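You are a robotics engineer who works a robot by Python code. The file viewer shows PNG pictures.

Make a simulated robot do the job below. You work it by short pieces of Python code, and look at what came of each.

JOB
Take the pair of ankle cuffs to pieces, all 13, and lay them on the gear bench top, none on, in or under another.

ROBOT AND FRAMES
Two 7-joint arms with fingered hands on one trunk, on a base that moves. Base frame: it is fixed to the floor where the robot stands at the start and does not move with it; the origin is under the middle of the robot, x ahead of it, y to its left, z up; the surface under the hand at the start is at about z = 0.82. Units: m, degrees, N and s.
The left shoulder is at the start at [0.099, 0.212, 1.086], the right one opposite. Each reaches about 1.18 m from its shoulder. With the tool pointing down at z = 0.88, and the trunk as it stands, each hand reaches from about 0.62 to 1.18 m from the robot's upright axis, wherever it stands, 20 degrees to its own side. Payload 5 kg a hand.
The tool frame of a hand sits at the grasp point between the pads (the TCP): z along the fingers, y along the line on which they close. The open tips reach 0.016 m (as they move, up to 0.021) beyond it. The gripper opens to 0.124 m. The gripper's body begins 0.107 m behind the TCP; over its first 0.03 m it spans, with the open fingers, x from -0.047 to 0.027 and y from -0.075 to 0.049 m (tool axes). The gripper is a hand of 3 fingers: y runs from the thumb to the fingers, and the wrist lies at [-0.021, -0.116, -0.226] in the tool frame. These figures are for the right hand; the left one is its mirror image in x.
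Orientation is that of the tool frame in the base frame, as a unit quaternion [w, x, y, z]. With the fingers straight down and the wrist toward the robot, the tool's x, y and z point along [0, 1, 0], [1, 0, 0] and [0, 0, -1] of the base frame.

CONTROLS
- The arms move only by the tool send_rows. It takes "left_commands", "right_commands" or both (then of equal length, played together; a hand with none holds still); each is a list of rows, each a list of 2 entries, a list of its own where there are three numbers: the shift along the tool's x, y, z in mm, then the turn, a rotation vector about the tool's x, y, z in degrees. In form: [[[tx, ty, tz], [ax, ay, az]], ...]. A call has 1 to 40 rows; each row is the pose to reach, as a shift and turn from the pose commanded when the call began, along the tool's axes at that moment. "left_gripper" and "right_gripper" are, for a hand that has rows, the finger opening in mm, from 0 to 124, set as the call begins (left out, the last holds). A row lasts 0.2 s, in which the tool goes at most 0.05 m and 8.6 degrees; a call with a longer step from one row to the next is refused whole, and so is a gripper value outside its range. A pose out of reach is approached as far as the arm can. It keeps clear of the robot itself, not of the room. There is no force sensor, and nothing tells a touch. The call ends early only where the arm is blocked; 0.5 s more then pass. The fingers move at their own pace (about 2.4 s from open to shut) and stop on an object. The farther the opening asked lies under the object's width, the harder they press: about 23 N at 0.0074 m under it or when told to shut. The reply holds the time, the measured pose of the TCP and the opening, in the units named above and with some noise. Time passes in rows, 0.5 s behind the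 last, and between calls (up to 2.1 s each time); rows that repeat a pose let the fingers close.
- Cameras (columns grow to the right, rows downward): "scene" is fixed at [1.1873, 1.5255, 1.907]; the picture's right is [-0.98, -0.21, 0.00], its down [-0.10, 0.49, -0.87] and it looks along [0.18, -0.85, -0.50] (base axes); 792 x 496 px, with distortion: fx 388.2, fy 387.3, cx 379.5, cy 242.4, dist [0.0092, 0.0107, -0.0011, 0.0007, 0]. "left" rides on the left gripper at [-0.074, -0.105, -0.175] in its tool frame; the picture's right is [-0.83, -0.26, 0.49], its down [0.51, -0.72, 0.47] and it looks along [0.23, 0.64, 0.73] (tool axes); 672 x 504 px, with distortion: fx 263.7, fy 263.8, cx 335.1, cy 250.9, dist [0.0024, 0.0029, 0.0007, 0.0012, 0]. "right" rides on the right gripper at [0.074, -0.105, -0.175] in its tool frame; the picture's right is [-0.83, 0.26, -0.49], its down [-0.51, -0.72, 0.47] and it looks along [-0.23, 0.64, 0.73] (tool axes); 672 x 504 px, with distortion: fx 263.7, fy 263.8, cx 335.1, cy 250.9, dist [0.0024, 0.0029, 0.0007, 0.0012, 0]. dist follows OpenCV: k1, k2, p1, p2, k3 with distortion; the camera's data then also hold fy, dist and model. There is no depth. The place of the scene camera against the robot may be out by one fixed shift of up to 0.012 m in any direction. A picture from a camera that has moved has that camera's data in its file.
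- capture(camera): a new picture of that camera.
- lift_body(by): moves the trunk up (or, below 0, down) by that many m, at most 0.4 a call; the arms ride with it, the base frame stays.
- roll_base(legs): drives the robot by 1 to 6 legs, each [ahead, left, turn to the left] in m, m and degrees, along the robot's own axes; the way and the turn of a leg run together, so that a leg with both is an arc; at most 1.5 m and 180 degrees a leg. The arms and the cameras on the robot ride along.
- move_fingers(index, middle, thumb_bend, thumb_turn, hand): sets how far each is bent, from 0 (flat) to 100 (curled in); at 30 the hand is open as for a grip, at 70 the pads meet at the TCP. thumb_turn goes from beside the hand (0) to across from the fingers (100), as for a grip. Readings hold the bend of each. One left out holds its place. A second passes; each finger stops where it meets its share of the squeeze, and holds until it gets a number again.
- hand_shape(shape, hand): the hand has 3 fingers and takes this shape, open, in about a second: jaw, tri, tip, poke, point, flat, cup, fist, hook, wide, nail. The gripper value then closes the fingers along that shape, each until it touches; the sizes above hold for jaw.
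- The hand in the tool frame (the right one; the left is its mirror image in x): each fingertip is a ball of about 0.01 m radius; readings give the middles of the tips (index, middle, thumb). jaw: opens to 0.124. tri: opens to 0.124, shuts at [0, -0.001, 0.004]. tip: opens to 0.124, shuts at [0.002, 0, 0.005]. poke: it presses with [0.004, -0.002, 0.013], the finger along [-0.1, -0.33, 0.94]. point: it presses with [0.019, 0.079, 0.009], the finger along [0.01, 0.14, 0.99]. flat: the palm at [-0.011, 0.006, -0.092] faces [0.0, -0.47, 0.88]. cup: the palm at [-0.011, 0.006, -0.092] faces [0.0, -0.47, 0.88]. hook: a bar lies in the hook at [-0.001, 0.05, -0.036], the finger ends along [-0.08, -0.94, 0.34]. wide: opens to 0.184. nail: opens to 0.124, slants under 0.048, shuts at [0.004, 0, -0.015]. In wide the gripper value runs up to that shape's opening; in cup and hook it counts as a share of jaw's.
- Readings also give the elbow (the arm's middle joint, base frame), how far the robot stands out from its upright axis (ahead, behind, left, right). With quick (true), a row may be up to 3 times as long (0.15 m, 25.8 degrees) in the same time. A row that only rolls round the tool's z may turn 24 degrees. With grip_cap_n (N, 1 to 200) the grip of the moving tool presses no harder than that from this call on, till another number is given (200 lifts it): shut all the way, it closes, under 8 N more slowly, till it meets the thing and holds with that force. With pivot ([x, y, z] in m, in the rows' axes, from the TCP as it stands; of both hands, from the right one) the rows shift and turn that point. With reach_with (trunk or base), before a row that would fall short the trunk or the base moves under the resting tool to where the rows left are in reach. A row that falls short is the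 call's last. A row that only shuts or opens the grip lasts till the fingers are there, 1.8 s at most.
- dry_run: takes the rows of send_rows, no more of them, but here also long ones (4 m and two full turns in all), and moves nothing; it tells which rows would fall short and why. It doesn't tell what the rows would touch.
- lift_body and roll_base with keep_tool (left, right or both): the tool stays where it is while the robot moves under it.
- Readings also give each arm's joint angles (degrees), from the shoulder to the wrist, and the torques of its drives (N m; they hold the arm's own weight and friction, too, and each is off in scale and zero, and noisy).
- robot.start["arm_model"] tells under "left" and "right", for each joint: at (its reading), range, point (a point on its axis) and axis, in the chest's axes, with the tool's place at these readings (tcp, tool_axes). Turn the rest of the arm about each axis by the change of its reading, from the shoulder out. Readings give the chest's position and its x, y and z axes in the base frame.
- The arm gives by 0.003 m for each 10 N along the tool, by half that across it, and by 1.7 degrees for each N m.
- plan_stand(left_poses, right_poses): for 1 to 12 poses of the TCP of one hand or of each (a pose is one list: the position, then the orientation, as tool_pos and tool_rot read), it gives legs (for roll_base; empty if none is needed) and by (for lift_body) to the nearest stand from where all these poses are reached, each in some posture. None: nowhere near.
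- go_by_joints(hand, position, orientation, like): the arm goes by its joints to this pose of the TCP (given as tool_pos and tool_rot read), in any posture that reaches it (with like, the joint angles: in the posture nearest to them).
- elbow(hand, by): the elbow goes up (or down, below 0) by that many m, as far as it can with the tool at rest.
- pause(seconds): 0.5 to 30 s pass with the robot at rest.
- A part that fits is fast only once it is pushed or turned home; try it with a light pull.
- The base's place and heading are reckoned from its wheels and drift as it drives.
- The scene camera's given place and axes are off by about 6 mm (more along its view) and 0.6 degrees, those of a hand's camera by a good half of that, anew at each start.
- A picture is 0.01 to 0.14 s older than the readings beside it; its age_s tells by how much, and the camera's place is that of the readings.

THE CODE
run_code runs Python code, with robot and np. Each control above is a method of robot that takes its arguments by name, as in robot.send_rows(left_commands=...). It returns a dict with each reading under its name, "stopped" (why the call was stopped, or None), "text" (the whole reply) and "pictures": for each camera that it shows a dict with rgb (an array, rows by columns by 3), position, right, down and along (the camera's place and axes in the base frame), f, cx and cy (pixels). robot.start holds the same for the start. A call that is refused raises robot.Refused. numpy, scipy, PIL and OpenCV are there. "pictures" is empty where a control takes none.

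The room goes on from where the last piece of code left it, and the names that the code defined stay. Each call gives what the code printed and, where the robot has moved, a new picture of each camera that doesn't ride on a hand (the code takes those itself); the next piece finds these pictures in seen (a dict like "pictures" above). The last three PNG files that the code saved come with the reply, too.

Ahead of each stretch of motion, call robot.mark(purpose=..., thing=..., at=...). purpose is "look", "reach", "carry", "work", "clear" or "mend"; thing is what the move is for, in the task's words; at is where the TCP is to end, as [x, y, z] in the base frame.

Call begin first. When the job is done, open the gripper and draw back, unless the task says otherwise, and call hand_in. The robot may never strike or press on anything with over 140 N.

Request:
begin()

```text
The code runs in /workdir/runs/start0.
time_s: 0.0
left_tool_pos: [0.5746, 0.3861, 1.1433]
left_tool_rot: [0.001, 0.708, 0.706, 0.0]
left_opening: 0.1238
left_shape: jaw
left_bend: [30.0, 30.0, 30.0, 97.0]
left_fingertips: [[-0.0086, 0.0707, 0.0033], [0.0162, 0.0708, 0.0054], [-0.0003, -0.072, 0.0026]]
left_joint angles: [101.0, 65.9, -14.8, 123.8, 79.7, -113.9, 40.5]
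left_joint torques: [26.67, 14.65, 8.99, -3.75, -0.48, 0.68, -0.12]
left_elbow: [0.2971, 0.6441, 1.0336]
right_tool_pos: [0.7424, -0.2656, 1.0527]
right_tool_rot: [0.0, 0.707, 0.708, 0.0]
right_opening: 0.1237
right_shape: jaw
right_bend: [30.0, 30.0, 30.0, 97.0]
right_fingertips: [[0.0086, 0.0708, 0.004], [-0.0162, 0.0719, 0.0049], [0.0004, -0.0715, 0.0023]]
right_joint angles: [110.2, 52.6, -43.8, 113.5, -117.0, 100.9, -134.4]
right_joint torques: [34.02, 4.97, 14.09, 0.04, -0.92, -1.02, 0.15]
right_elbow: [0.4013, -0.576, 1.0255]
trunk travel left (down, up): [-0.275, 0.288]
robot x, y, heading: [0.0015, 0.0011, 0.3]
stands out: [0.837, 0.297, 0.74, 0.673]
chest position: [0.0821, 0.0005, 1.0984]
chest axes: [[0.8074, 0.0, -0.59], [0.0, 1.0, 0.0], [0.59, 0.0, 0.8074]]
at 0 s; pictures: scene
```

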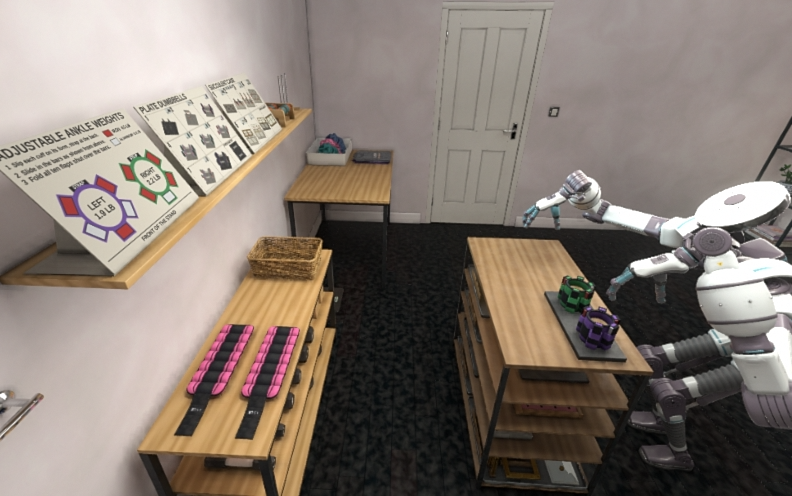

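```python
from PIL import Image
import cv2, json
print(robot.start.keys())
print(robot.start['text'][:3000])
print(robot.start['arm_model'])
P={}
for c in ['scene','left','right']:
    r=robot.capture(camera=c)
    P[c]=r['pictures'][c]
    print({k:v for k,v in P[c].items() if k!='rgb'})
im=Image.fromarray(P['scene']['rgb'])
im.crop((520,250,660,380)).resize((1120,1040),Image.LANCZOS).save('s.png')
Image.fromarray(P['left']['rgb']).resize((1344,1008),Image.LANCZOS).save('l.png')
Image.fromarray(P['right']['rgb']).resize((1344,1008),Image.LANCZOS).save('r.png')
```

```text
dict_keys(['stopped', 'text', 'time_s', 'left_tool_pos', 'left_tool_rot', 'left_opening', 'left_shape', 'left_bend', 'left_fingertips', 'left_joint angles', 'left_joint torques', 'left_elbow', 'right_tool_pos', 'right_tool_rot', 'right_opening', 'right_shape', 'right_bend', 'right_fingertips', 'right_joint angles', 'right_joint torques', 'right_elbow', 'trunk travel left (down, up)', 'robot x, y, heading', 'stands out', 'chest position', 'chest axes', 'pictures', 'arm_model'])
time_s: 0.0
left_tool_pos: [0.5746, 0.3861, 1.1433]
left_tool_rot: [0.001, 0.708, 0.706, 0.0]
left_opening: 0.1238
left_shape: jaw
left_bend: [30.0, 30.0, 30.0, 97.0]
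left_fingertips: [[-0.0086, 0.0707, 0.0033], [0.0162, 0.0708, 0.0054], [-0.0003, -0.072, 0.0026]]
left_joint angles: [101.0, 65.9, -14.8, 123.8, 79.7, -113.9, 40.5]
left_joint torques: [26.67, 14.65, 8.99, -3.75, -0.48, 0.68, -0.12]
left_elbow: [0.2971, 0.6441, 1.0336]
right_tool_pos: [0.7424, -0.2656, 1.0527]
right_tool_rot: [0.0, 0.707, 0.708, 0.0]
right_opening: 0.1237
right_shape: jaw
right_bend: [30.0, 30.0, 30.0, 97.0]
right_fingertips: [[0.0086, 0.0708, 0.004], [-0.0162, 0.0719, 0.0049], [0.0004, -0.0715, 0.0023]]
right_joint angles: [110.2, 52.6, -43.8, 113.5, -117.0, 100.9, -134.4]
right_joint torques: [34.02, 4.97, 14.09, 0.04, -0.92, -1.02, 0.15]
right_elbow: [0.4013, -0.576, 1.0255]
trunk travel left (down, up): [-0.275, 0.288]
robot x, y, heading: [0.0015, 0.0011, 0.3]
stands out: [0.837, 0.297, 0.74, 0.673]
chest position: [0.0821, 0.0005, 1.0984]
chest axes: [[0.8074, 0.0, -0.59], [0.0, 1.0, 0.0], [0.59, 0.0, 0.8074]]
{'left': {'at': [101.01, 65.89, -14.82, 123.77, 79.67, -113.87, 40.54], 'range': [[-66.0, 170.0], [-23.0, 147.0], [-147.0, 147.0], [2.0, 144.0], [-164.0, 164.0], [-115.0, 115.0], [-172.0, 172.0]], 'point': [[0.02, 0.1279, 0.0], [0.02, 0.2117, 0.0], [0.0776, 0.3427, 0.0112], [0.2135, 0.6446, 0.073], [0.2, 0.5858, 0.2057], [0.1442, 0.4074, 0.4407], [0.1969, 0.4074, 0.4248]], 'axis': [[0.0, -1.0, 0.0], [-0.1909, 0.0, 0.9816], [-0.401, -0.9127, -0.078], [0.915, -0.395, -0.0826], [0.1859, 0.5942, -0.7825], [-0.1882, -0.7601, -0.6219], [-0.9571, 0.0, 0.2897]], 'slides': [False, False, False, False, False, False, False], 'tcp': [0.3708, 0.386, 0.327], 'tool_axes': [[-0.0001, 1.0, -0.0002], [0.8073, 0.0002, 0.5901], [0.5901, -0.0001, -0.8073]]}, 'right': {'at': [110.22, 52.65, -43.77, 113.47, -116.99, 100.92, -134.42], 'range': [[-66.0, 170.0], [-23.0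, 147.0], [-147.0, 147.0], [2.0, 144.0], [-164.0, 164.0], [-115.0, 115.0], [-172.0, 172.0]], 'point': [[0.02, -0.128, 0.0], [0.02, -0.2117, 0.0], [0.1017, -0.3258, 0.0301], [0.3019, -0.577, 0.1315], [0.327, -0.498, 0.2514], [0.3323, -0.2873, 0.4654], [0.385, -0.2873, 0.4494]], 'axis': [[0.0, -1.0, 0.0], [0.3456, 0.0, -0.9384], [0.5693, -0.7949, 0.2097], [-0.7777, -0.4381, 0.4508], [0.0177, 0.7015, 0.7124], [-0.2069, 0.6997, -0.6839], [0.9571, 0.0, -0.2896]], 'slides': [False, False, False, False, False, False, False], 'tcp': [0.5589, -0.266, 0.3516], 'tool_axes': [[-0.0001, 1.0, -0.0004], [0.8073, 0.0003, 0.5901], [0.5901, -0.0003, -0.8073]]}}
{'position': array([1.1873, 1.5255, 1.907 ]), 'right': array([-0.9786, -0.2059,  0.    ]), 'down': array([-0.1024,  0.4868, -0.8675]), 'along': array([ 0.1786, -0.8489, -0.4975]), 'f': 388.2, 'cx': 379.5, 'cy': 242.4, 'fy': 387.3, 'dist': array([ 0.0092,  0.0107, -0.0011,  0.0007,  0.    ]), 'model': 'radial', 'age_s': 0.073}
{'position': array([0.4705, 0.3132, 1.3185]), 'right': array([-0.2616, -0.8303, -0.492 ]), 'down': array([-0.7216,  0.5068, -0.4717]), 'along': array([ 0.6409,  0.2317, -0.7317]), 'f': 263.7, 'cx': 335.1, 'cy': 250.9, 'fy': 263.8, 'dist': array([0.0024, 0.0029, 0.0007, 0.0012, 0.    ]), 'model': 'radial', 'age_s': 0.043}
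{'position': array([ 0.6367, -0.1913,  1.2274]), 'right': array([ 0.2621, -0.8301,  0.4923]), 'down': array([-0.7218, -0.5072, -0.471 ]), 'along': array([ 0.6407, -0.2318, -0.732 ]), 'f': 263.7, 'cx': 335.1, 'cy': 250.9, 'fy': 263.8, 'dist': array([0.0024, 0.0029, 0.0007, 0.0012, 0.    ]), 'model': 'radial', 'age_s': 0.028}
at 0 s; pictures: s.png, l.png, r.png
```

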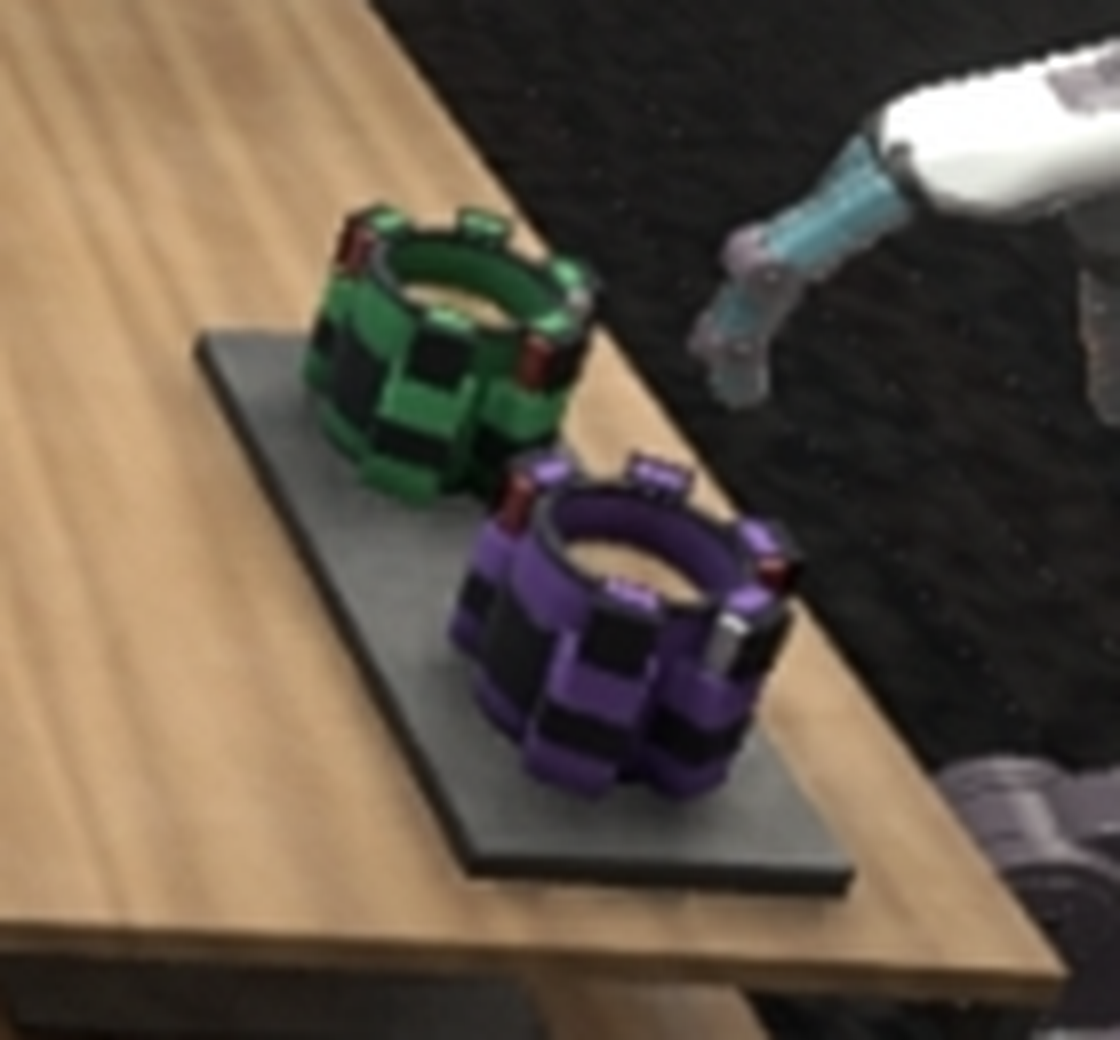

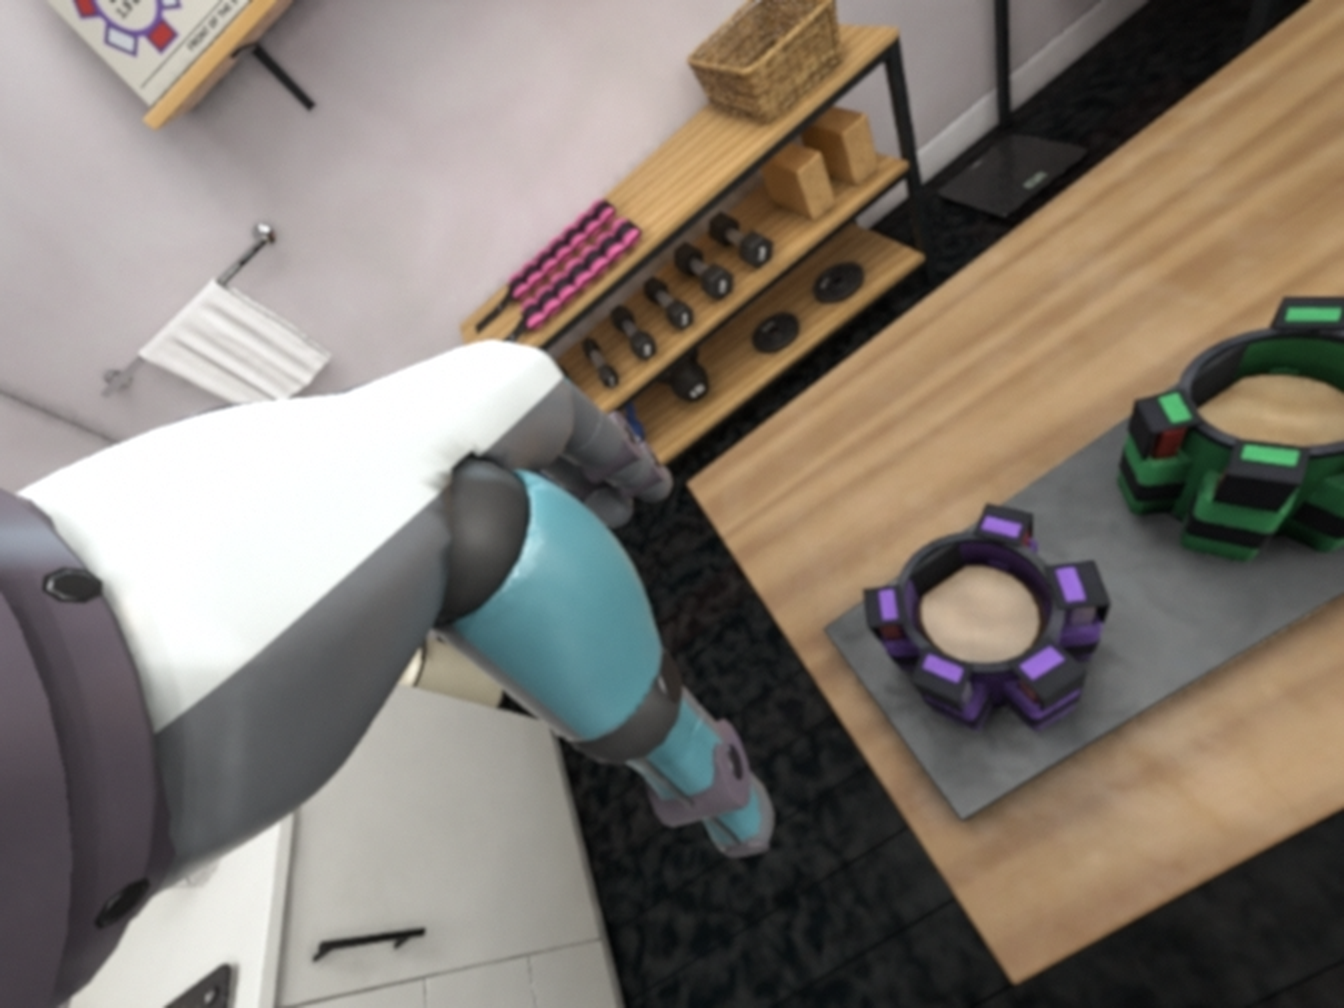

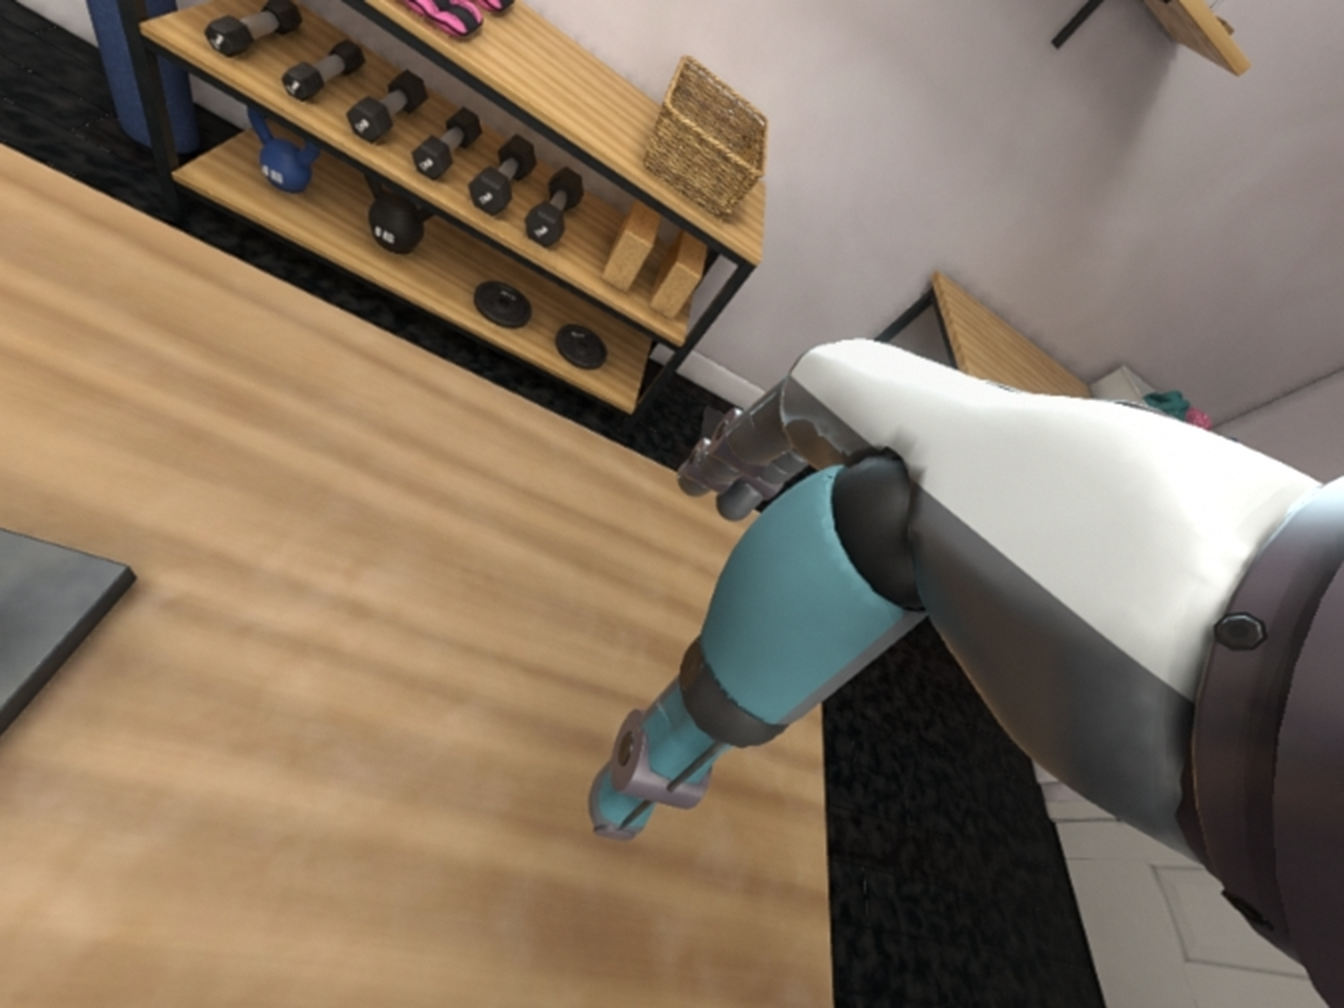

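```python
def avg(c,n=8):
    ps=[robot.capture(camera=c)['pictures'][c] for i in range(n)]
    p=dict(ps[-1]); p['rgb']=np.mean([q['rgb'].astype(float) for q in ps],0).astype(np.uint8)
    for k in ['position','right','down','along']:
        p[k]=np.mean([q[k] for q in ps],0)
    return p
def crop(p,box,s,fn):
    im=Image.fromarray(p['rgb']).crop(box); im=im.resize((int(im.width*s),int(im.height*s)),Image.BICUBIC); im.save(fn); return im
S0=avg('scene'); L0=avg('left')
crop(S0,(0,100,220,290),6,'a.png')
crop(L0,(400,130,672,420),4,'b.png')
im=Image.fromarray(L0['rgb']).crop((420,240,570,380)).resize((1200,1120),Image.BICUBIC); im.save('c.png')
print(robot.capture(camera='left')['time_s'])
```

```text
Traceback (most recent call last):
  File "code2", line 14, in <module>
    print(robot.capture(camera='left')['time_s'])
          ~~~~~~~~~~~~~~~~~~~~~~~~~~~~^^^^^^^^^^
KeyError: 'time_s'
at 0 s; pictures: a.png, b.png, c.png
```

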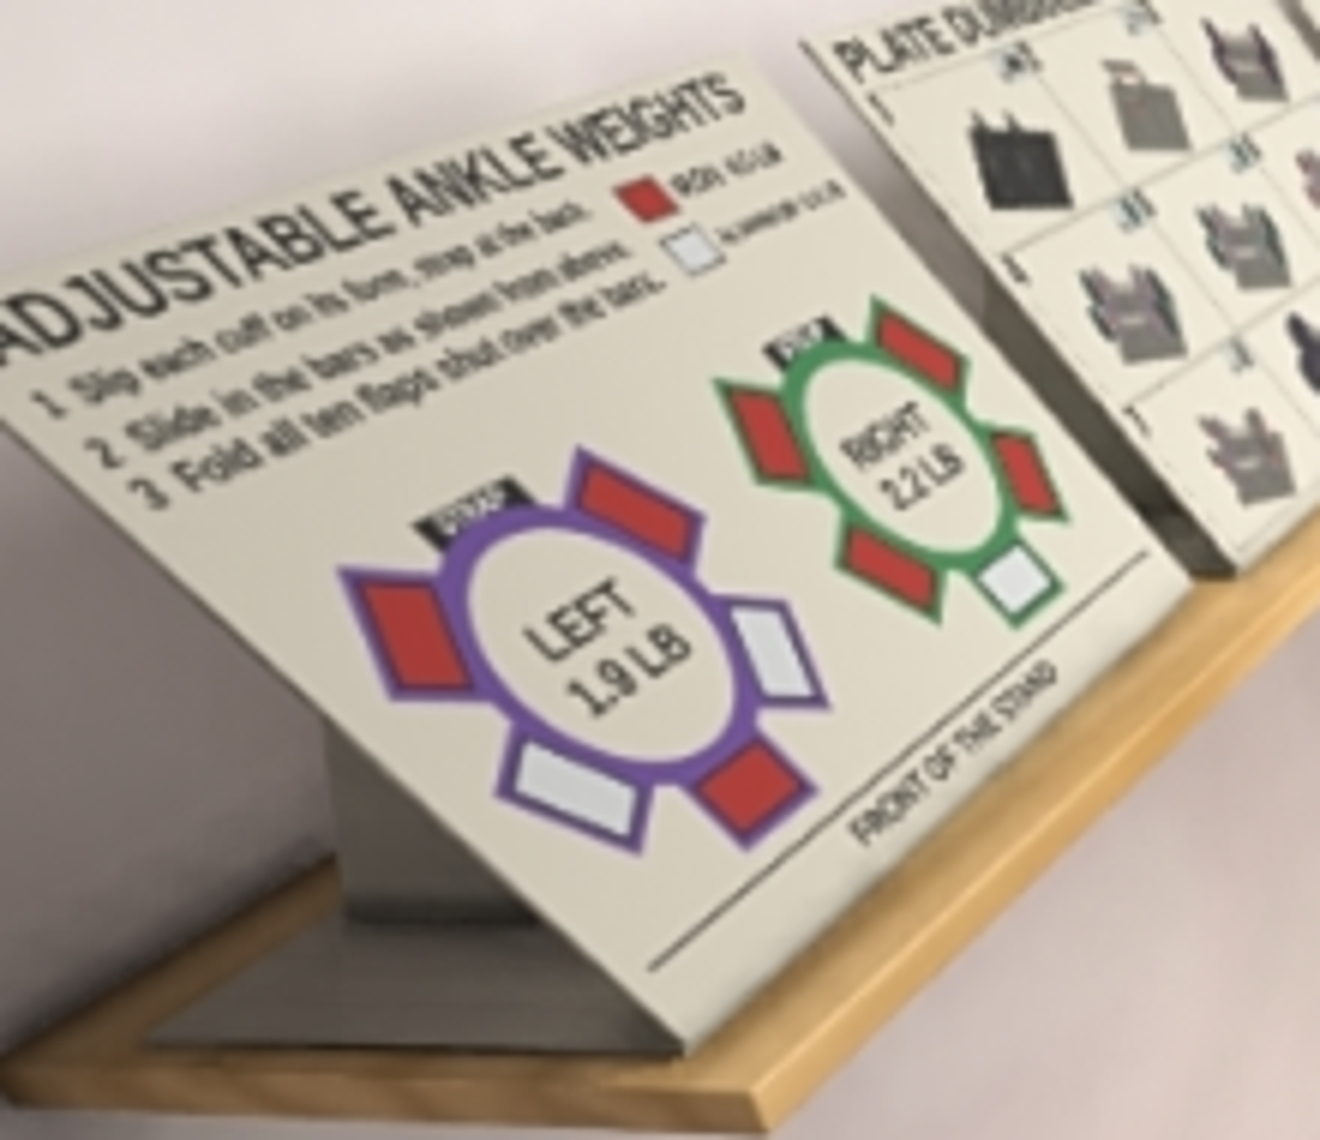

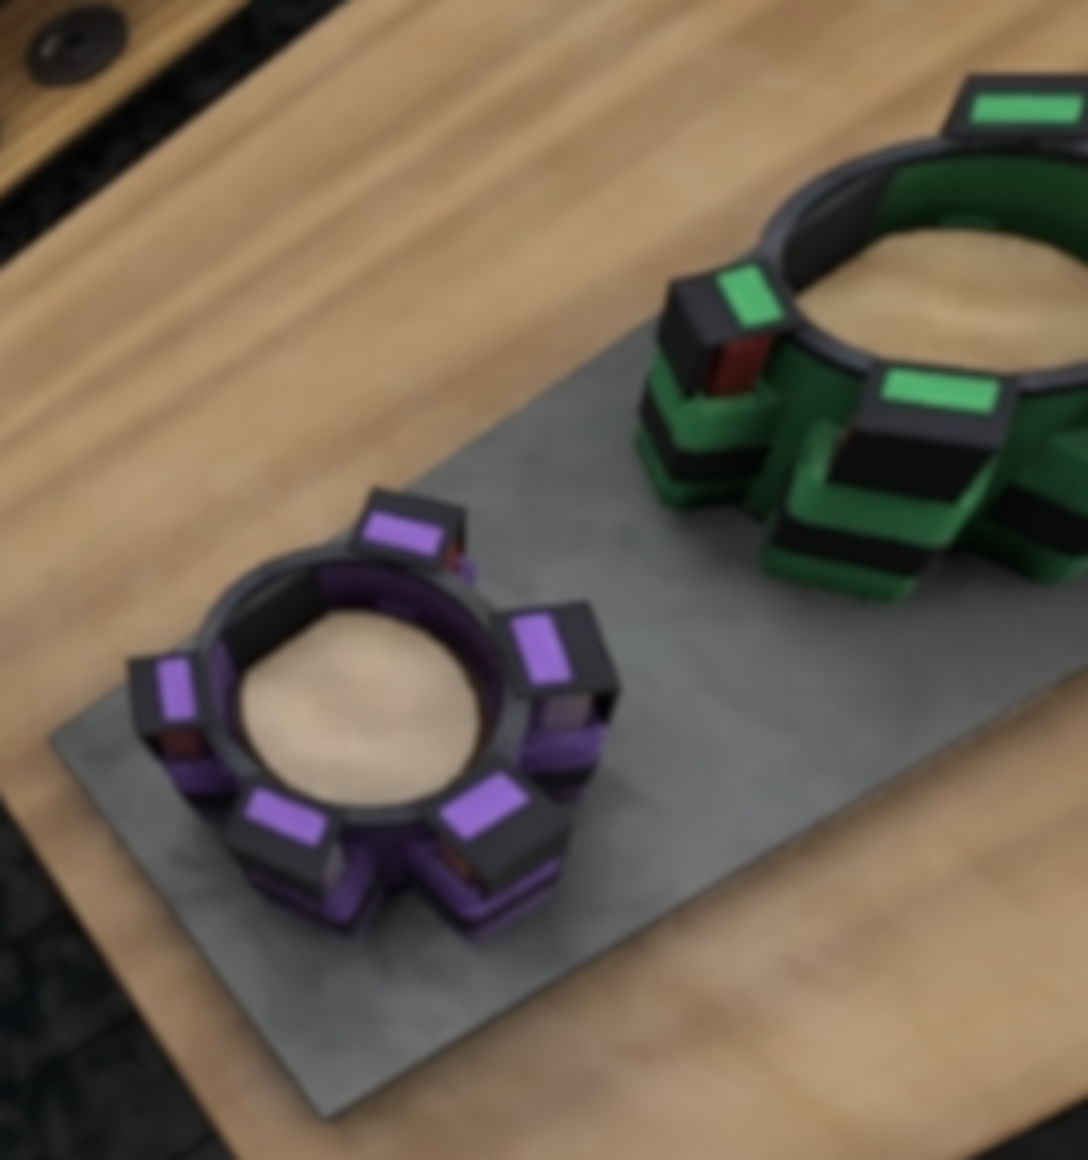

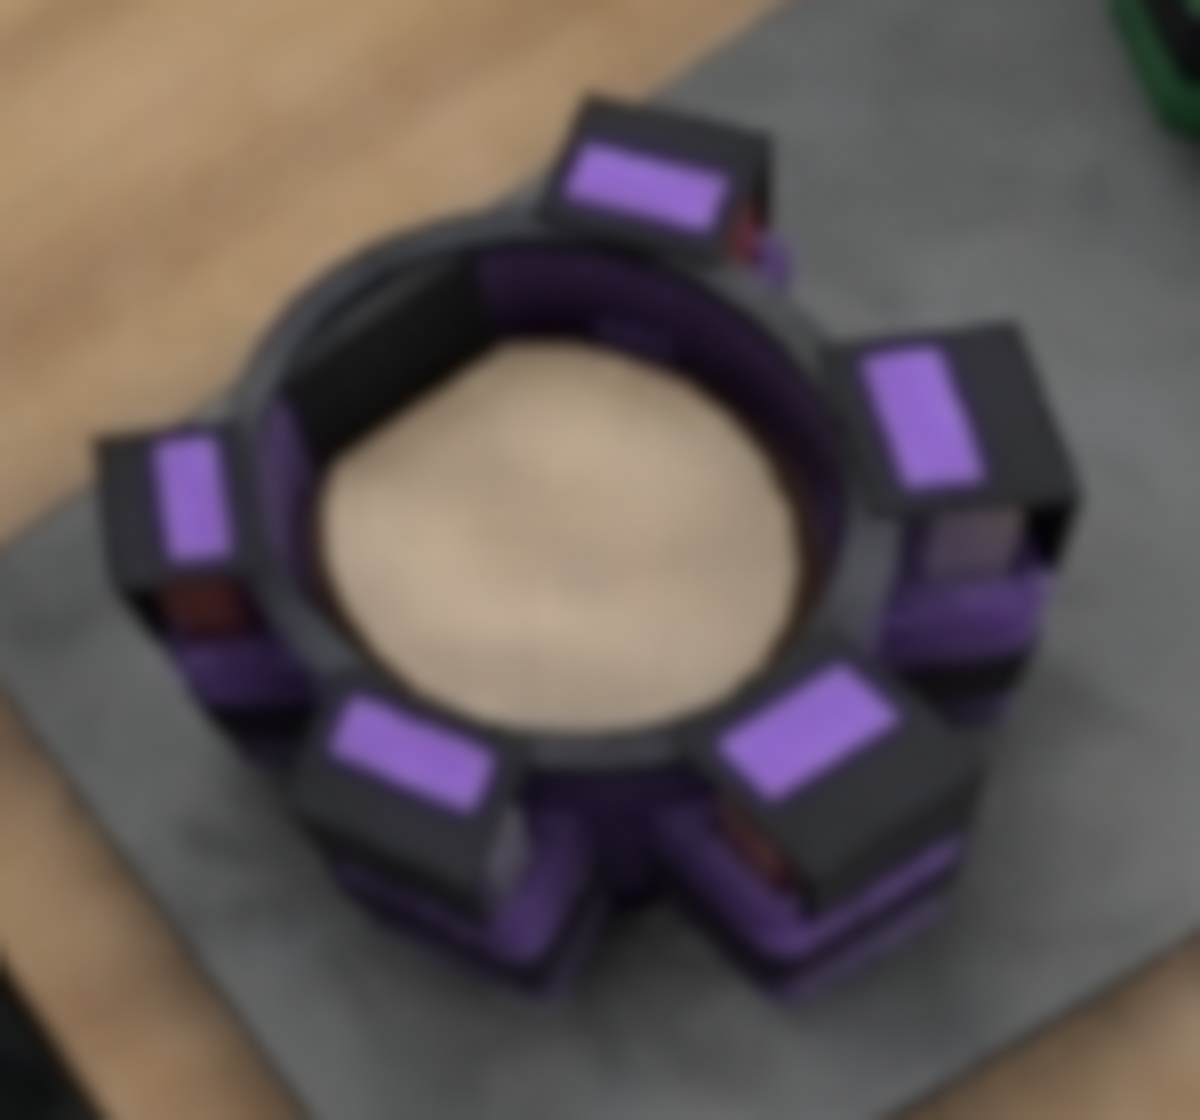

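```python
from scipy.spatial.transform import Rotation as Rot, Slerp
np.set_printoptions(precision=4,suppress=True,linewidth=160)
def Kmat(p): return np.array([[p['f'],0,p['cx']],[0,p.get('fy',p['f']),p['cy']],[0,0,1.]])
def Rc(p):
    M=np.array([p['right'],p['down'],p['along']]); u,s,vt=np.linalg.svd(M); return u@vt
def ray(p,uv):
    n=cv2.undistortPoints(np.array([[uv]],float),Kmat(p),np.array(p['dist'],float))[0,0]
    d=Rc(p).T@np.array([n[0],n[1],1]); return d/np.linalg.norm(d)
def onz(p,uv,z):
    d=ray(p,uv); o=np.array(p['position']); return o+d*(z-o[2])/d[2]
def proj(p,X):
    X=np.atleast_2d(np.array(X,float)); c=(X-np.array(p['position']))@Rc(p).T
    uv,_=cv2.projectPoints(c,np.zeros(3),np.zeros(3),Kmat(p),np.array(p['dist'],float)); return uv[:,0,:]
def tri(obs):
    A=np.zeros((3,3));b=np.zeros(3)
    for p,uv in obs:
        d=ray(p,uv);M=np.eye(3)-np.outer(d,d);A+=M;b+=M@np.array(p['position'])
    X=np.linalg.solve(A,b)
    return X,[np.round(proj(p,X)[0]-np.array(uv),1) for p,uv in obs]
R0=avg('right')
def l2(u,v): return (u/2-.25,v/2-.25)
def s8(u,v): return (520+(u+.5)/8-.5,250+(v+.5)/8-.5)
print('bench near-left',tri([(L0,l2(1016,984)),(S0,s8(1066,970))]))
print('bench far-left',tri([(L0,l2(688,484)),(S0,(505,366))]))
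print('stand near-left',tri([(L0,l2(962,819)),(S0,s8(853,872))]))
print('stand far-left',tri([(L0,l2(826,628)),(S0,s8(470,853))]))
print('stand far-right',tri([(R0,l2(130,567)),(S0,s8(198,333))]))
for n,uv in [('far right',(467,237)),('near right',(560,240)),('nl',(653,371)),('fl',(505,366))]:
    print(n,onz(S0,uv,0.82))
for uv in [(1016,984),(688,484),(1343,810),(1310,0)]: print(onz(L0,l2(*uv),0.82))
for uv in [(0,145),(680,475),(822,720),(830,1000)]: print(onz(R0,l2(*uv),0.82))
def lc(u,v): return (420+(u+.5)/8-.5,240+(v+.5)/8-.5)
pairs={'farleft':((192,498),(632,594)),'nearleft':((412,755),(748,600)),'near':((808,730),(762,537)),'nearright':((920,417),(660,476)),'farright':((647,187),(546,469))}
for k,(a,b) in pairs.items(): print(k,tri([(L0,lc(*a)),(S0,s8(*b))]))
def lb(u,v): return (400+(u+.5)/4-.5,130+(v+.5)/4-.5)
pairs={'farleft':((750,295),(446,320)),'nearleft':((940,390),(552,324)),'farright':((1026,108),(380,218))}
for k,(a,b) in pairs.items(): print(k,tri([(L0,lb(*a)),(S0,s8(*b))]))
crop(S0,(545,265,635,360),12,'a.png')
```

```text
bench near-left (array([0.42  , 0.3602, 0.8074]), [array([ -1.9, -13.1]), array([4.5, 1.4])])
bench far-left (array([0.9419, 0.4433, 0.7999]), [array([ 0.2, -1.8]), array([0.9, 1.2])])
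stand near-left (array([0.506 , 0.3378, 0.8241]), [array([-0.5, -8.8]), array([3.5, 1.6])])
stand far-left (array([0.6758, 0.3624, 0.8223]), [array([ 0.4, -5. ]), array([2.3, 1.8])])
stand far-right (array([ 0.7354, -0.0235,  0.8294]), [array([11.5, -6.1]), array([2.6, 0.9])])
far right [ 1.097  -0.4943  0.82  ]
near right [ 0.5818 -0.5658  0.82  ]
nl [0.4412 0.3709 0.82  ]
fl [0.9491 0.4579 0.82  ]
[0.4098 0.3647 0.82  ]
[0.9185 0.4405 0.82  ]
[0.4403 0.154  0.82  ]
[ 1.0436 -0.3849  0.82  ]
[0.9492 0.2619 0.82  ]
[ 1.0346 -0.3197  0.82  ]
[ 0.8539 -0.5431  0.82  ]
[ 0.6539 -0.5704  0.82  ]
farleft (array([0.6238, 0.3042, 0.939 ]), [array([ 0.5, -5.8]), array([2. , 1.6])])
nearleft (array([0.5722, 0.2961, 0.9381]), [array([ 0.2, -7.1]), array([2.4, 1.6])])
near (array([0.5528, 0.2466, 0.9373]), [array([ 0.1, -7.2]), array([2.2, 1.5])])
nearright (array([0.5859, 0.2048, 0.9339]), [array([ 0.5, -6.1]), array([1.7, 1.5])])
farright (array([0.6384, 0.212 , 0.9342]), [array([ 0.7, -5.6]), array([1.6, 1.6])])
farleft (array([0.6577, 0.0818, 0.9277]), [array([ 1. , -3.6]), array([0.6, 1. ])])
nearleft (array([0.6043, 0.0732, 0.9269]), [array([ 1.2, -4.2]), array([0.8, 1. ])])
farright (array([ 0.6719, -0.0126,  0.9257]), [array([ 1.7, -3.6]), array([0.4, 0.9])])
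at 0 s; pictures: a.png
```

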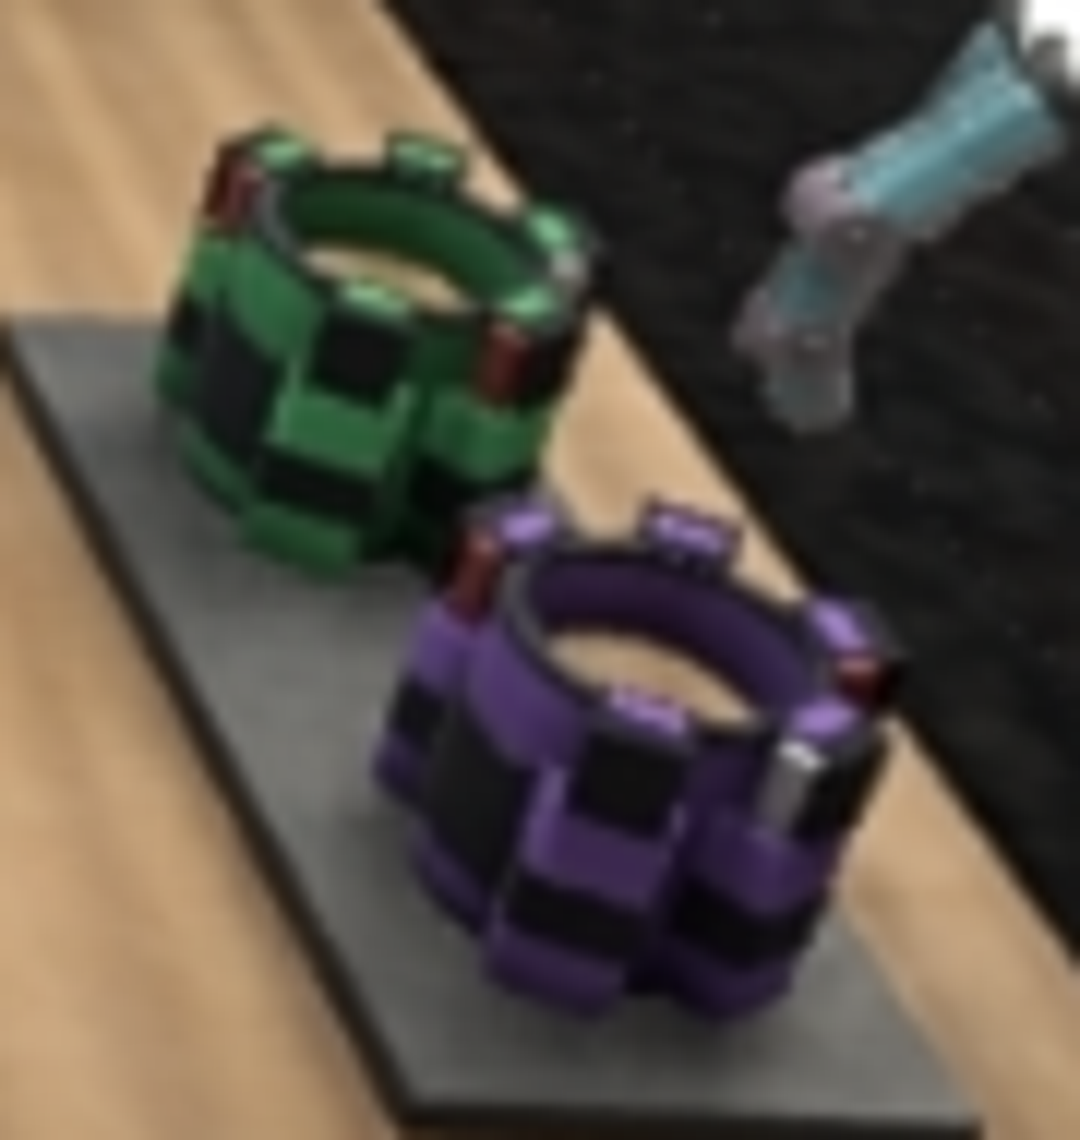

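```python
from scipy.optimize import least_squares
AM=robot.start['arm_model']
def q2R(q): return Rot.from_quat([q[1],q[2],q[3],q[0]]).as_matrix()
def R2q(R):
    q=Rot.from_matrix(R).as_quat(); return [float(q[3]),float(q[0]),float(q[1]),float(q[2])]
def rv(v): return Rot.from_rotvec(np.radians(v)).as_matrix()
RD=np.array([[0,1,0],[1,0,0],[0,0,-1.]]).T
def ori(yaw,roll=0,pitch=0):
    # yaw of tool y about base z; roll about tool y; pitch about tool x
    return rv([0,0,yaw])@RD@rv([0,roll,0])@rv([pitch,0,0])
def fk(h,q,full=False):
    m=AM[h]; R=np.eye(3); t=np.zeros(3); pts=[]
    for i in range(7):
        a=np.array(m['axis'][i]);a=a/np.linalg.norm(a);p=np.array(m['point'][i])
        pts.append(R@p+t)
        Ri=rv(a*(q[i]-m['at'][i])); t=t+R@(p-Ri@p); R=R@Ri
    if full: return R@np.array(m['tcp'])+t, R@np.array(m['tool_axes']).T, pts
    return R@np.array(m['tcp'])+t, R@np.array(m['tool_axes']).T
ST=dict(robot.start)
def chest(st=None):
    st=st or ST
    return np.array(st['chest position']),np.array(st['chest axes']).T
def ik(h,p,R,q0=None,ch=None,w=0.002):
    c,C=ch or chest(); pc=C.T@(np.array(p)-c); Rc_=C.T@R
    rg=np.array(AM[h]['range']); q0=np.array(q0 if q0 is not None else AM[h]['at'],float)
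    q0=np.clip(q0,rg[:,0]+1.1,rg[:,1]-1.1)
    def f(q):
        a,B=fk(h,q); return np.r_[(a-pc)*100,Rot.from_matrix(B@Rc_.T).as_rotvec()*20,w*(q-q0)]
    s=least_squares(f,q0,bounds=(rg[:,0]+1,rg[:,1]-1),max_nfev=60)
    return s.x,np.linalg.norm(s.fun[:3])*10,np.degrees(np.linalg.norm(s.fun[3:6])/20)
c,C=chest()
for h in ['left','right']:
    a,B,pts=fk(h,ST[h+'_joint angles'],True); print(c+C@a,[c+C@p for p in pts])
def pose(h): return np.array(ST[h+'_tool_pos']),q2R(ST[h+'_tool_rot'])
def rows_of(h,poses,ref=None):
    p0,R0_=ref or pose(h)
    return [[[float(x) for x in R0_.T@(np.array(p)-p0)*1000],[float(x) for x in np.degrees(Rot.from_matrix(R0_.T@R).as_rotvec())]] for p,R in poses]
import time
t=time.time()
cP=np.array([0.594,0.254]);cG=np.array([0.627,0.030])
for dx in [0,-0.15,-0.25]:
  for h,cc in [('left',cP),('right',cG)]:
    out=[]
    for ang,yaw in [(62,-28),(125,35),(188,-82 if h=='left' else 98),(251,-19),(314,44)]:
        p=np.r_[cc+0.055*np.array([np.cos(np.radians(ang)),np.sin(np.radians(ang))]),0.925]
        for roll in [-40,0,40]:
            q,e1,e2=ik(h,p,ori(yaw,roll),ch=(c+[dx,0,0],C))
            out.append('%d/%d:%s'%(yaw,roll,'ok' if e1<1 and e2<1 else '%.0f,%.0f'%(e1,e2)))
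    print(dx,h,out)
print(time.time()-t)
```

```text
[0.5741 0.3865 1.1436] [array([0.0982, 0.1284, 1.0866]), array([0.0982, 0.2122, 1.0866]), array([0.1513, 0.3432, 1.0617]), array([0.2975, 0.6451, 1.0314]), array([0.3648, 0.5863, 1.1465]), array([0.4583, 0.4078, 1.3691]), array([0.4915, 0.4078, 1.3252])]
[ 0.7408 -0.2647  1.0521] [array([ 0.0982, -0.1275,  1.0866]), array([ 0.0982, -0.2112,  1.0866]), array([ 0.1821, -0.3252,  1.0626]), array([ 0.4037, -0.5762,  1.0262]), array([ 0.4947, -0.4971,  1.1082]), array([ 0.625 , -0.2862,  1.2777]), array([ 0.6581, -0.2861,  1.2337])]
0 left ['-28/-40:ok', '-28/0:ok', '-28/40:ok', '35/-40:20,7', '35/0:ok', '35/40:ok', '-82/-40:ok', '-82/0:ok', '-82/40:14,5', '-19/-40:ok', '-19/0:ok', '-19/40:9,3', '44/-40:12,3', '44/0:ok', '44/40:ok']
0 right ['-28/-40:ok', '-28/0:ok', '-28/40:ok', '35/-40:ok', '35/0:ok', '35/40:ok', '98/-40:ok', '98/0:25,19', '98/40:20,10', '-19/-40:ok', '-19/0:ok', '-19/40:3,1', '44/-40:ok', '44/0:ok', '44/40:ok']
-0.15 left ['-28/-40:ok', '-28/0:ok', '-28/40:ok', '35/-40:ok', '35/0:ok', '35/40:ok', '-82/-40:ok', '-82/0:ok', '-82/40:ok', '-19/-40:ok', '-19/0:ok', '-19/40:ok', '44/-40:ok', '44/0:ok', '44/40:ok']
-0.15 right ['-28/-40:ok', '-28/0:ok', '-28/40:ok', '35/-40:ok', '35/0:ok', '35/40:ok', '98/-40:ok', '98/0:32,28', '98/40:48,25', '-19/-40:ok', '-19/0:ok', '-19/40:ok', '44/-40:ok', '44/0:ok', '44/40:ok']
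-0.25 left ['-28/-40:ok', '-28/0:ok', '-28/40:ok', '35/-40:ok', '35/0:ok', '35/40:ok', '-82/-40:ok', '-82/0:ok', '-82/40:ok', '-19/-40:ok', '-19/0:ok', '-19/40:ok', '44/-40:ok', '44/0:ok', '44/40:ok']
-0.25 right ['-28/-40:ok', '-28/0:ok', '-28/40:ok', '35/-40:ok', '35/0:ok', '35/40:ok', '98/-40:ok', '98/0:10,13', '98/40:73,36', '-19/-40:ok', '-19/0:ok', '-19/40:ok', '44/-40:ok', '44/0:2,2', '44/40:12,8']
7.625009298324585
at 0 s; pictures: none, as the robot has not moved
```

```python
def PP(p,R): return [float(x) for x in p]+R2q(R)
def u(a): return np.array([np.cos(np.radians(a)),np.sin(np.radians(a)),0])
# lean outward by L deg
def pinchR(ang,yaw,L):
    t=np.cross([0,0,1],u(ang)); return rv(t*L)@ori(yaw)
lp=[];rp=[]
for ang,yaw in [(62,-28),(125,35),(188,-82),(251,-19),(314,44)]:
    lp.append(PP(np.r_[cP,0.925]+0.055*u(ang),pinchR(ang,yaw,35)))
    lp.append(PP(np.r_[cP,1.03]+0.055*u(ang),pinchR(ang,yaw,35)))
    rp.append(PP(np.r_[cG,0.925]+0.055*u(ang),pinchR(ang,yaw if ang!=188 else 98,35)))
lp.append(PP([0.82,0.3,0.835],ori(0,50)));lp.append(PP([0.82,0.3,0.835],ori(0,-50)))
rp.append(PP([0.82,-0.1,0.835],ori(0,50)));rp.append(PP([0.82,-0.1,0.835],ori(0,-50)))
print(robot.plan_stand(left_poses=lp)['text'])
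print(robot.plan_stand(right_poses=rp)['text'])
for dx,dz in [(0,0),(-0.15,0),(-0.05,0.2),(-0.15,0.15),(-0.2,0.2)]:
  for h,ps in [('left',lp),('right',rp)]:
    out=[]
    for P_ in ps:
        q,e1,e2=ik(h,P_[:3],q2R(P_[3:]),ch=(c+[dx,0,dz],C))
        out.append(('ok(%d,%d,%d)'%tuple(q[4:]) if e1<1 and e2<1 else 'X%.0f,%.0f'%(e1,e2)))
    print(dx,dz,h,' '.join(out))
```

```text
legs: [[-0.075, 0.0, 0.0]]
by: 0.0
legs: []
by: 0.0
0 0 left ok(91,-96,17) ok(96,-100,25) X19,6 X9,3 X7,3 ok(87,-95,-31) X8,3 ok(60,-113,45) ok(86,-113,105) ok(94,-113,97) ok(13,-107,27) ok(77,-69,27)
0 0 right ok(-90,113,-78) ok(-137,113,-130) ok(-121,26,-170) ok(-144,100,-80) ok(-91,79,-154) ok(-114,54,-126) ok(-152,113,-134)
-0.15 0 left ok(88,-91,8) ok(89,-97,14) ok(41,-91,79) ok(49,-99,82) ok(76,-72,-45) ok(81,-85,-41) ok(32,-107,25) ok(40,-113,22) ok(74,-113,86) ok(81,-113,81) ok(11,-92,19) ok(76,-67,15)
-0.15 0 right ok(-108,113,-99) ok(-144,101,-147) X4,3 ok(-141,86,-88) ok(-93,83,-169) ok(-109,54,-143) ok(-157,97,-146)
-0.05 0.2 left ok(85,-80,0) ok(87,-87,7) ok(25,-76,62) ok(32,-90,68) ok(56,-35,-34) ok(70,-44,-36) ok(10,-100,34) ok(23,-109,33) ok(64,-113,104) ok(74,-113,102) ok(3,-91,34) ok(79,-58,5)
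-0.05 0.2 right ok(-114,113,-80) ok(-162,101,-136) ok(-147,28,-170) ok(-162,74,-80) ok(-90,59,-170) ok(-109,40,-148) ok(-162,98,-131)
-0.15 0.15 left ok(85,-82,-1) ok(87,-88,5) ok(29,-77,72) ok(37,-87,77) ok(68,-52,-48) ok(74,-66,-46) ok(18,-97,28) ok(28,-104,26) ok(60,-113,89) ok(70,-113,88) ok(7,-83,28) ok(79,-61,1)
-0.15 0.15 right ok(-124,113,-97) ok(-156,94,-144) ok(-135,13,-170) ok(-153,73,-87) X6,5 ok(-105,45,-156) ok(-162,89,-140)
-0.2 0.2 left ok(83,-80,-8) ok(84,-85,-1) ok(27,-69,74) ok(33,-80,76) ok(68,-50,-54) ok(71,-62,-51) ok(15,-89,27) ok(23,-97,24) ok(46,-113,80) ok(60,-113,82) ok(6,-73,29) ok(81,-59,-16)
-0.2 0.2 right ok(-151,113,-112) ok(-159,86,-146) ok(-137,7,-170) ok(-155,66,-91) X13,10 ok(-90,39,-170) ok(-162,76,-142)
at 0 s; pictures: scene
```

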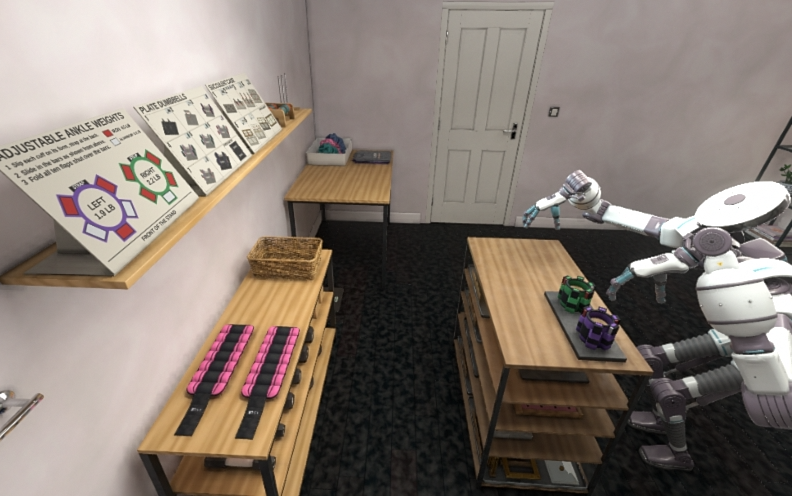

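```python
def upd(r):
    global ST
    ST.update({k:v for k,v in r.items() if k not in('pictures',)})
    if r.get('stopped'): print('STOPPED:',r['stopped'])
    return r
def show(h):
    p,R=pose(h); print('t',ST['time_s'],h,p,'z',R[:,2],'y',R[:,1],'open',ST[h+'_opening'],'q',ST[h+'_joint angles'],'elbow',ST[h+'_elbow'])
robot.mark(purpose='reach',thing='ankle cuffs',at=[0.425,0.386,1.143])
r=upd(robot.roll_base(legs=[[-0.15,0,0]]))
print(r['text'])
L1=avg('left');R1=avg('right')
crop(L1,(0,0,672,504),2,'l.png');crop(R1,(0,0,672,504),2,'r.png')
```

```text
time_s: 2.0
left_tool_pos: [0.4291, 0.3829, 1.1432]
left_tool_rot: [-0.001, 0.709, 0.705, 0.0]
left_opening: 0.1236
left_shape: jaw
left_bend: [30.0, 30.0, 30.0, 97.0]
left_fingertips: [[-0.0086, 0.0707, 0.0033], [0.0162, 0.0708, 0.0054], [-0.0003, -0.072, 0.0026]]
left_joint angles: [101.0, 65.9, -14.8, 123.8, 79.7, -113.9, 40.5]
left_joint torques: [26.59, 14.75, 8.48, -3.72, -0.48, 0.71, -0.21]
left_elbow: [0.1531, 0.6428, 1.0279]
right_tool_pos: [0.594, -0.2697, 1.0515]
right_tool_rot: [0.0, 0.708, 0.706, 0.0]
right_opening: 0.1236
right_shape: jaw
right_bend: [30.0, 30.0, 30.0, 97.0]
right_fingertips: [[0.0086, 0.0708, 0.004], [-0.0162, 0.0719, 0.0049], [0.0004, -0.0715, 0.0023]]
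right_joint angles: [110.2, 52.7, -43.8, 113.5, -117.0, 100.9, -134.4]
right_joint torques: [34.33, 4.75, 14.1, 0.09, -0.81, -0.98, 0.07]
right_elbow: [0.2563, -0.5811, 1.0286]
trunk travel left (down, up): [-0.275, 0.289]
robot x, y, heading: [-0.145, 0.0021, -0.7]
stands out: [0.838, 0.297, 0.74, 0.673]
chest position: [-0.0636, -0.0005, 1.0981]
chest axes: [[0.8069, -0.0042, -0.5907], [0.0052, 1.0, 0.0], [0.5906, -0.003, 0.8069]]
at 2 s; pictures: scene, l.png, r.png
```

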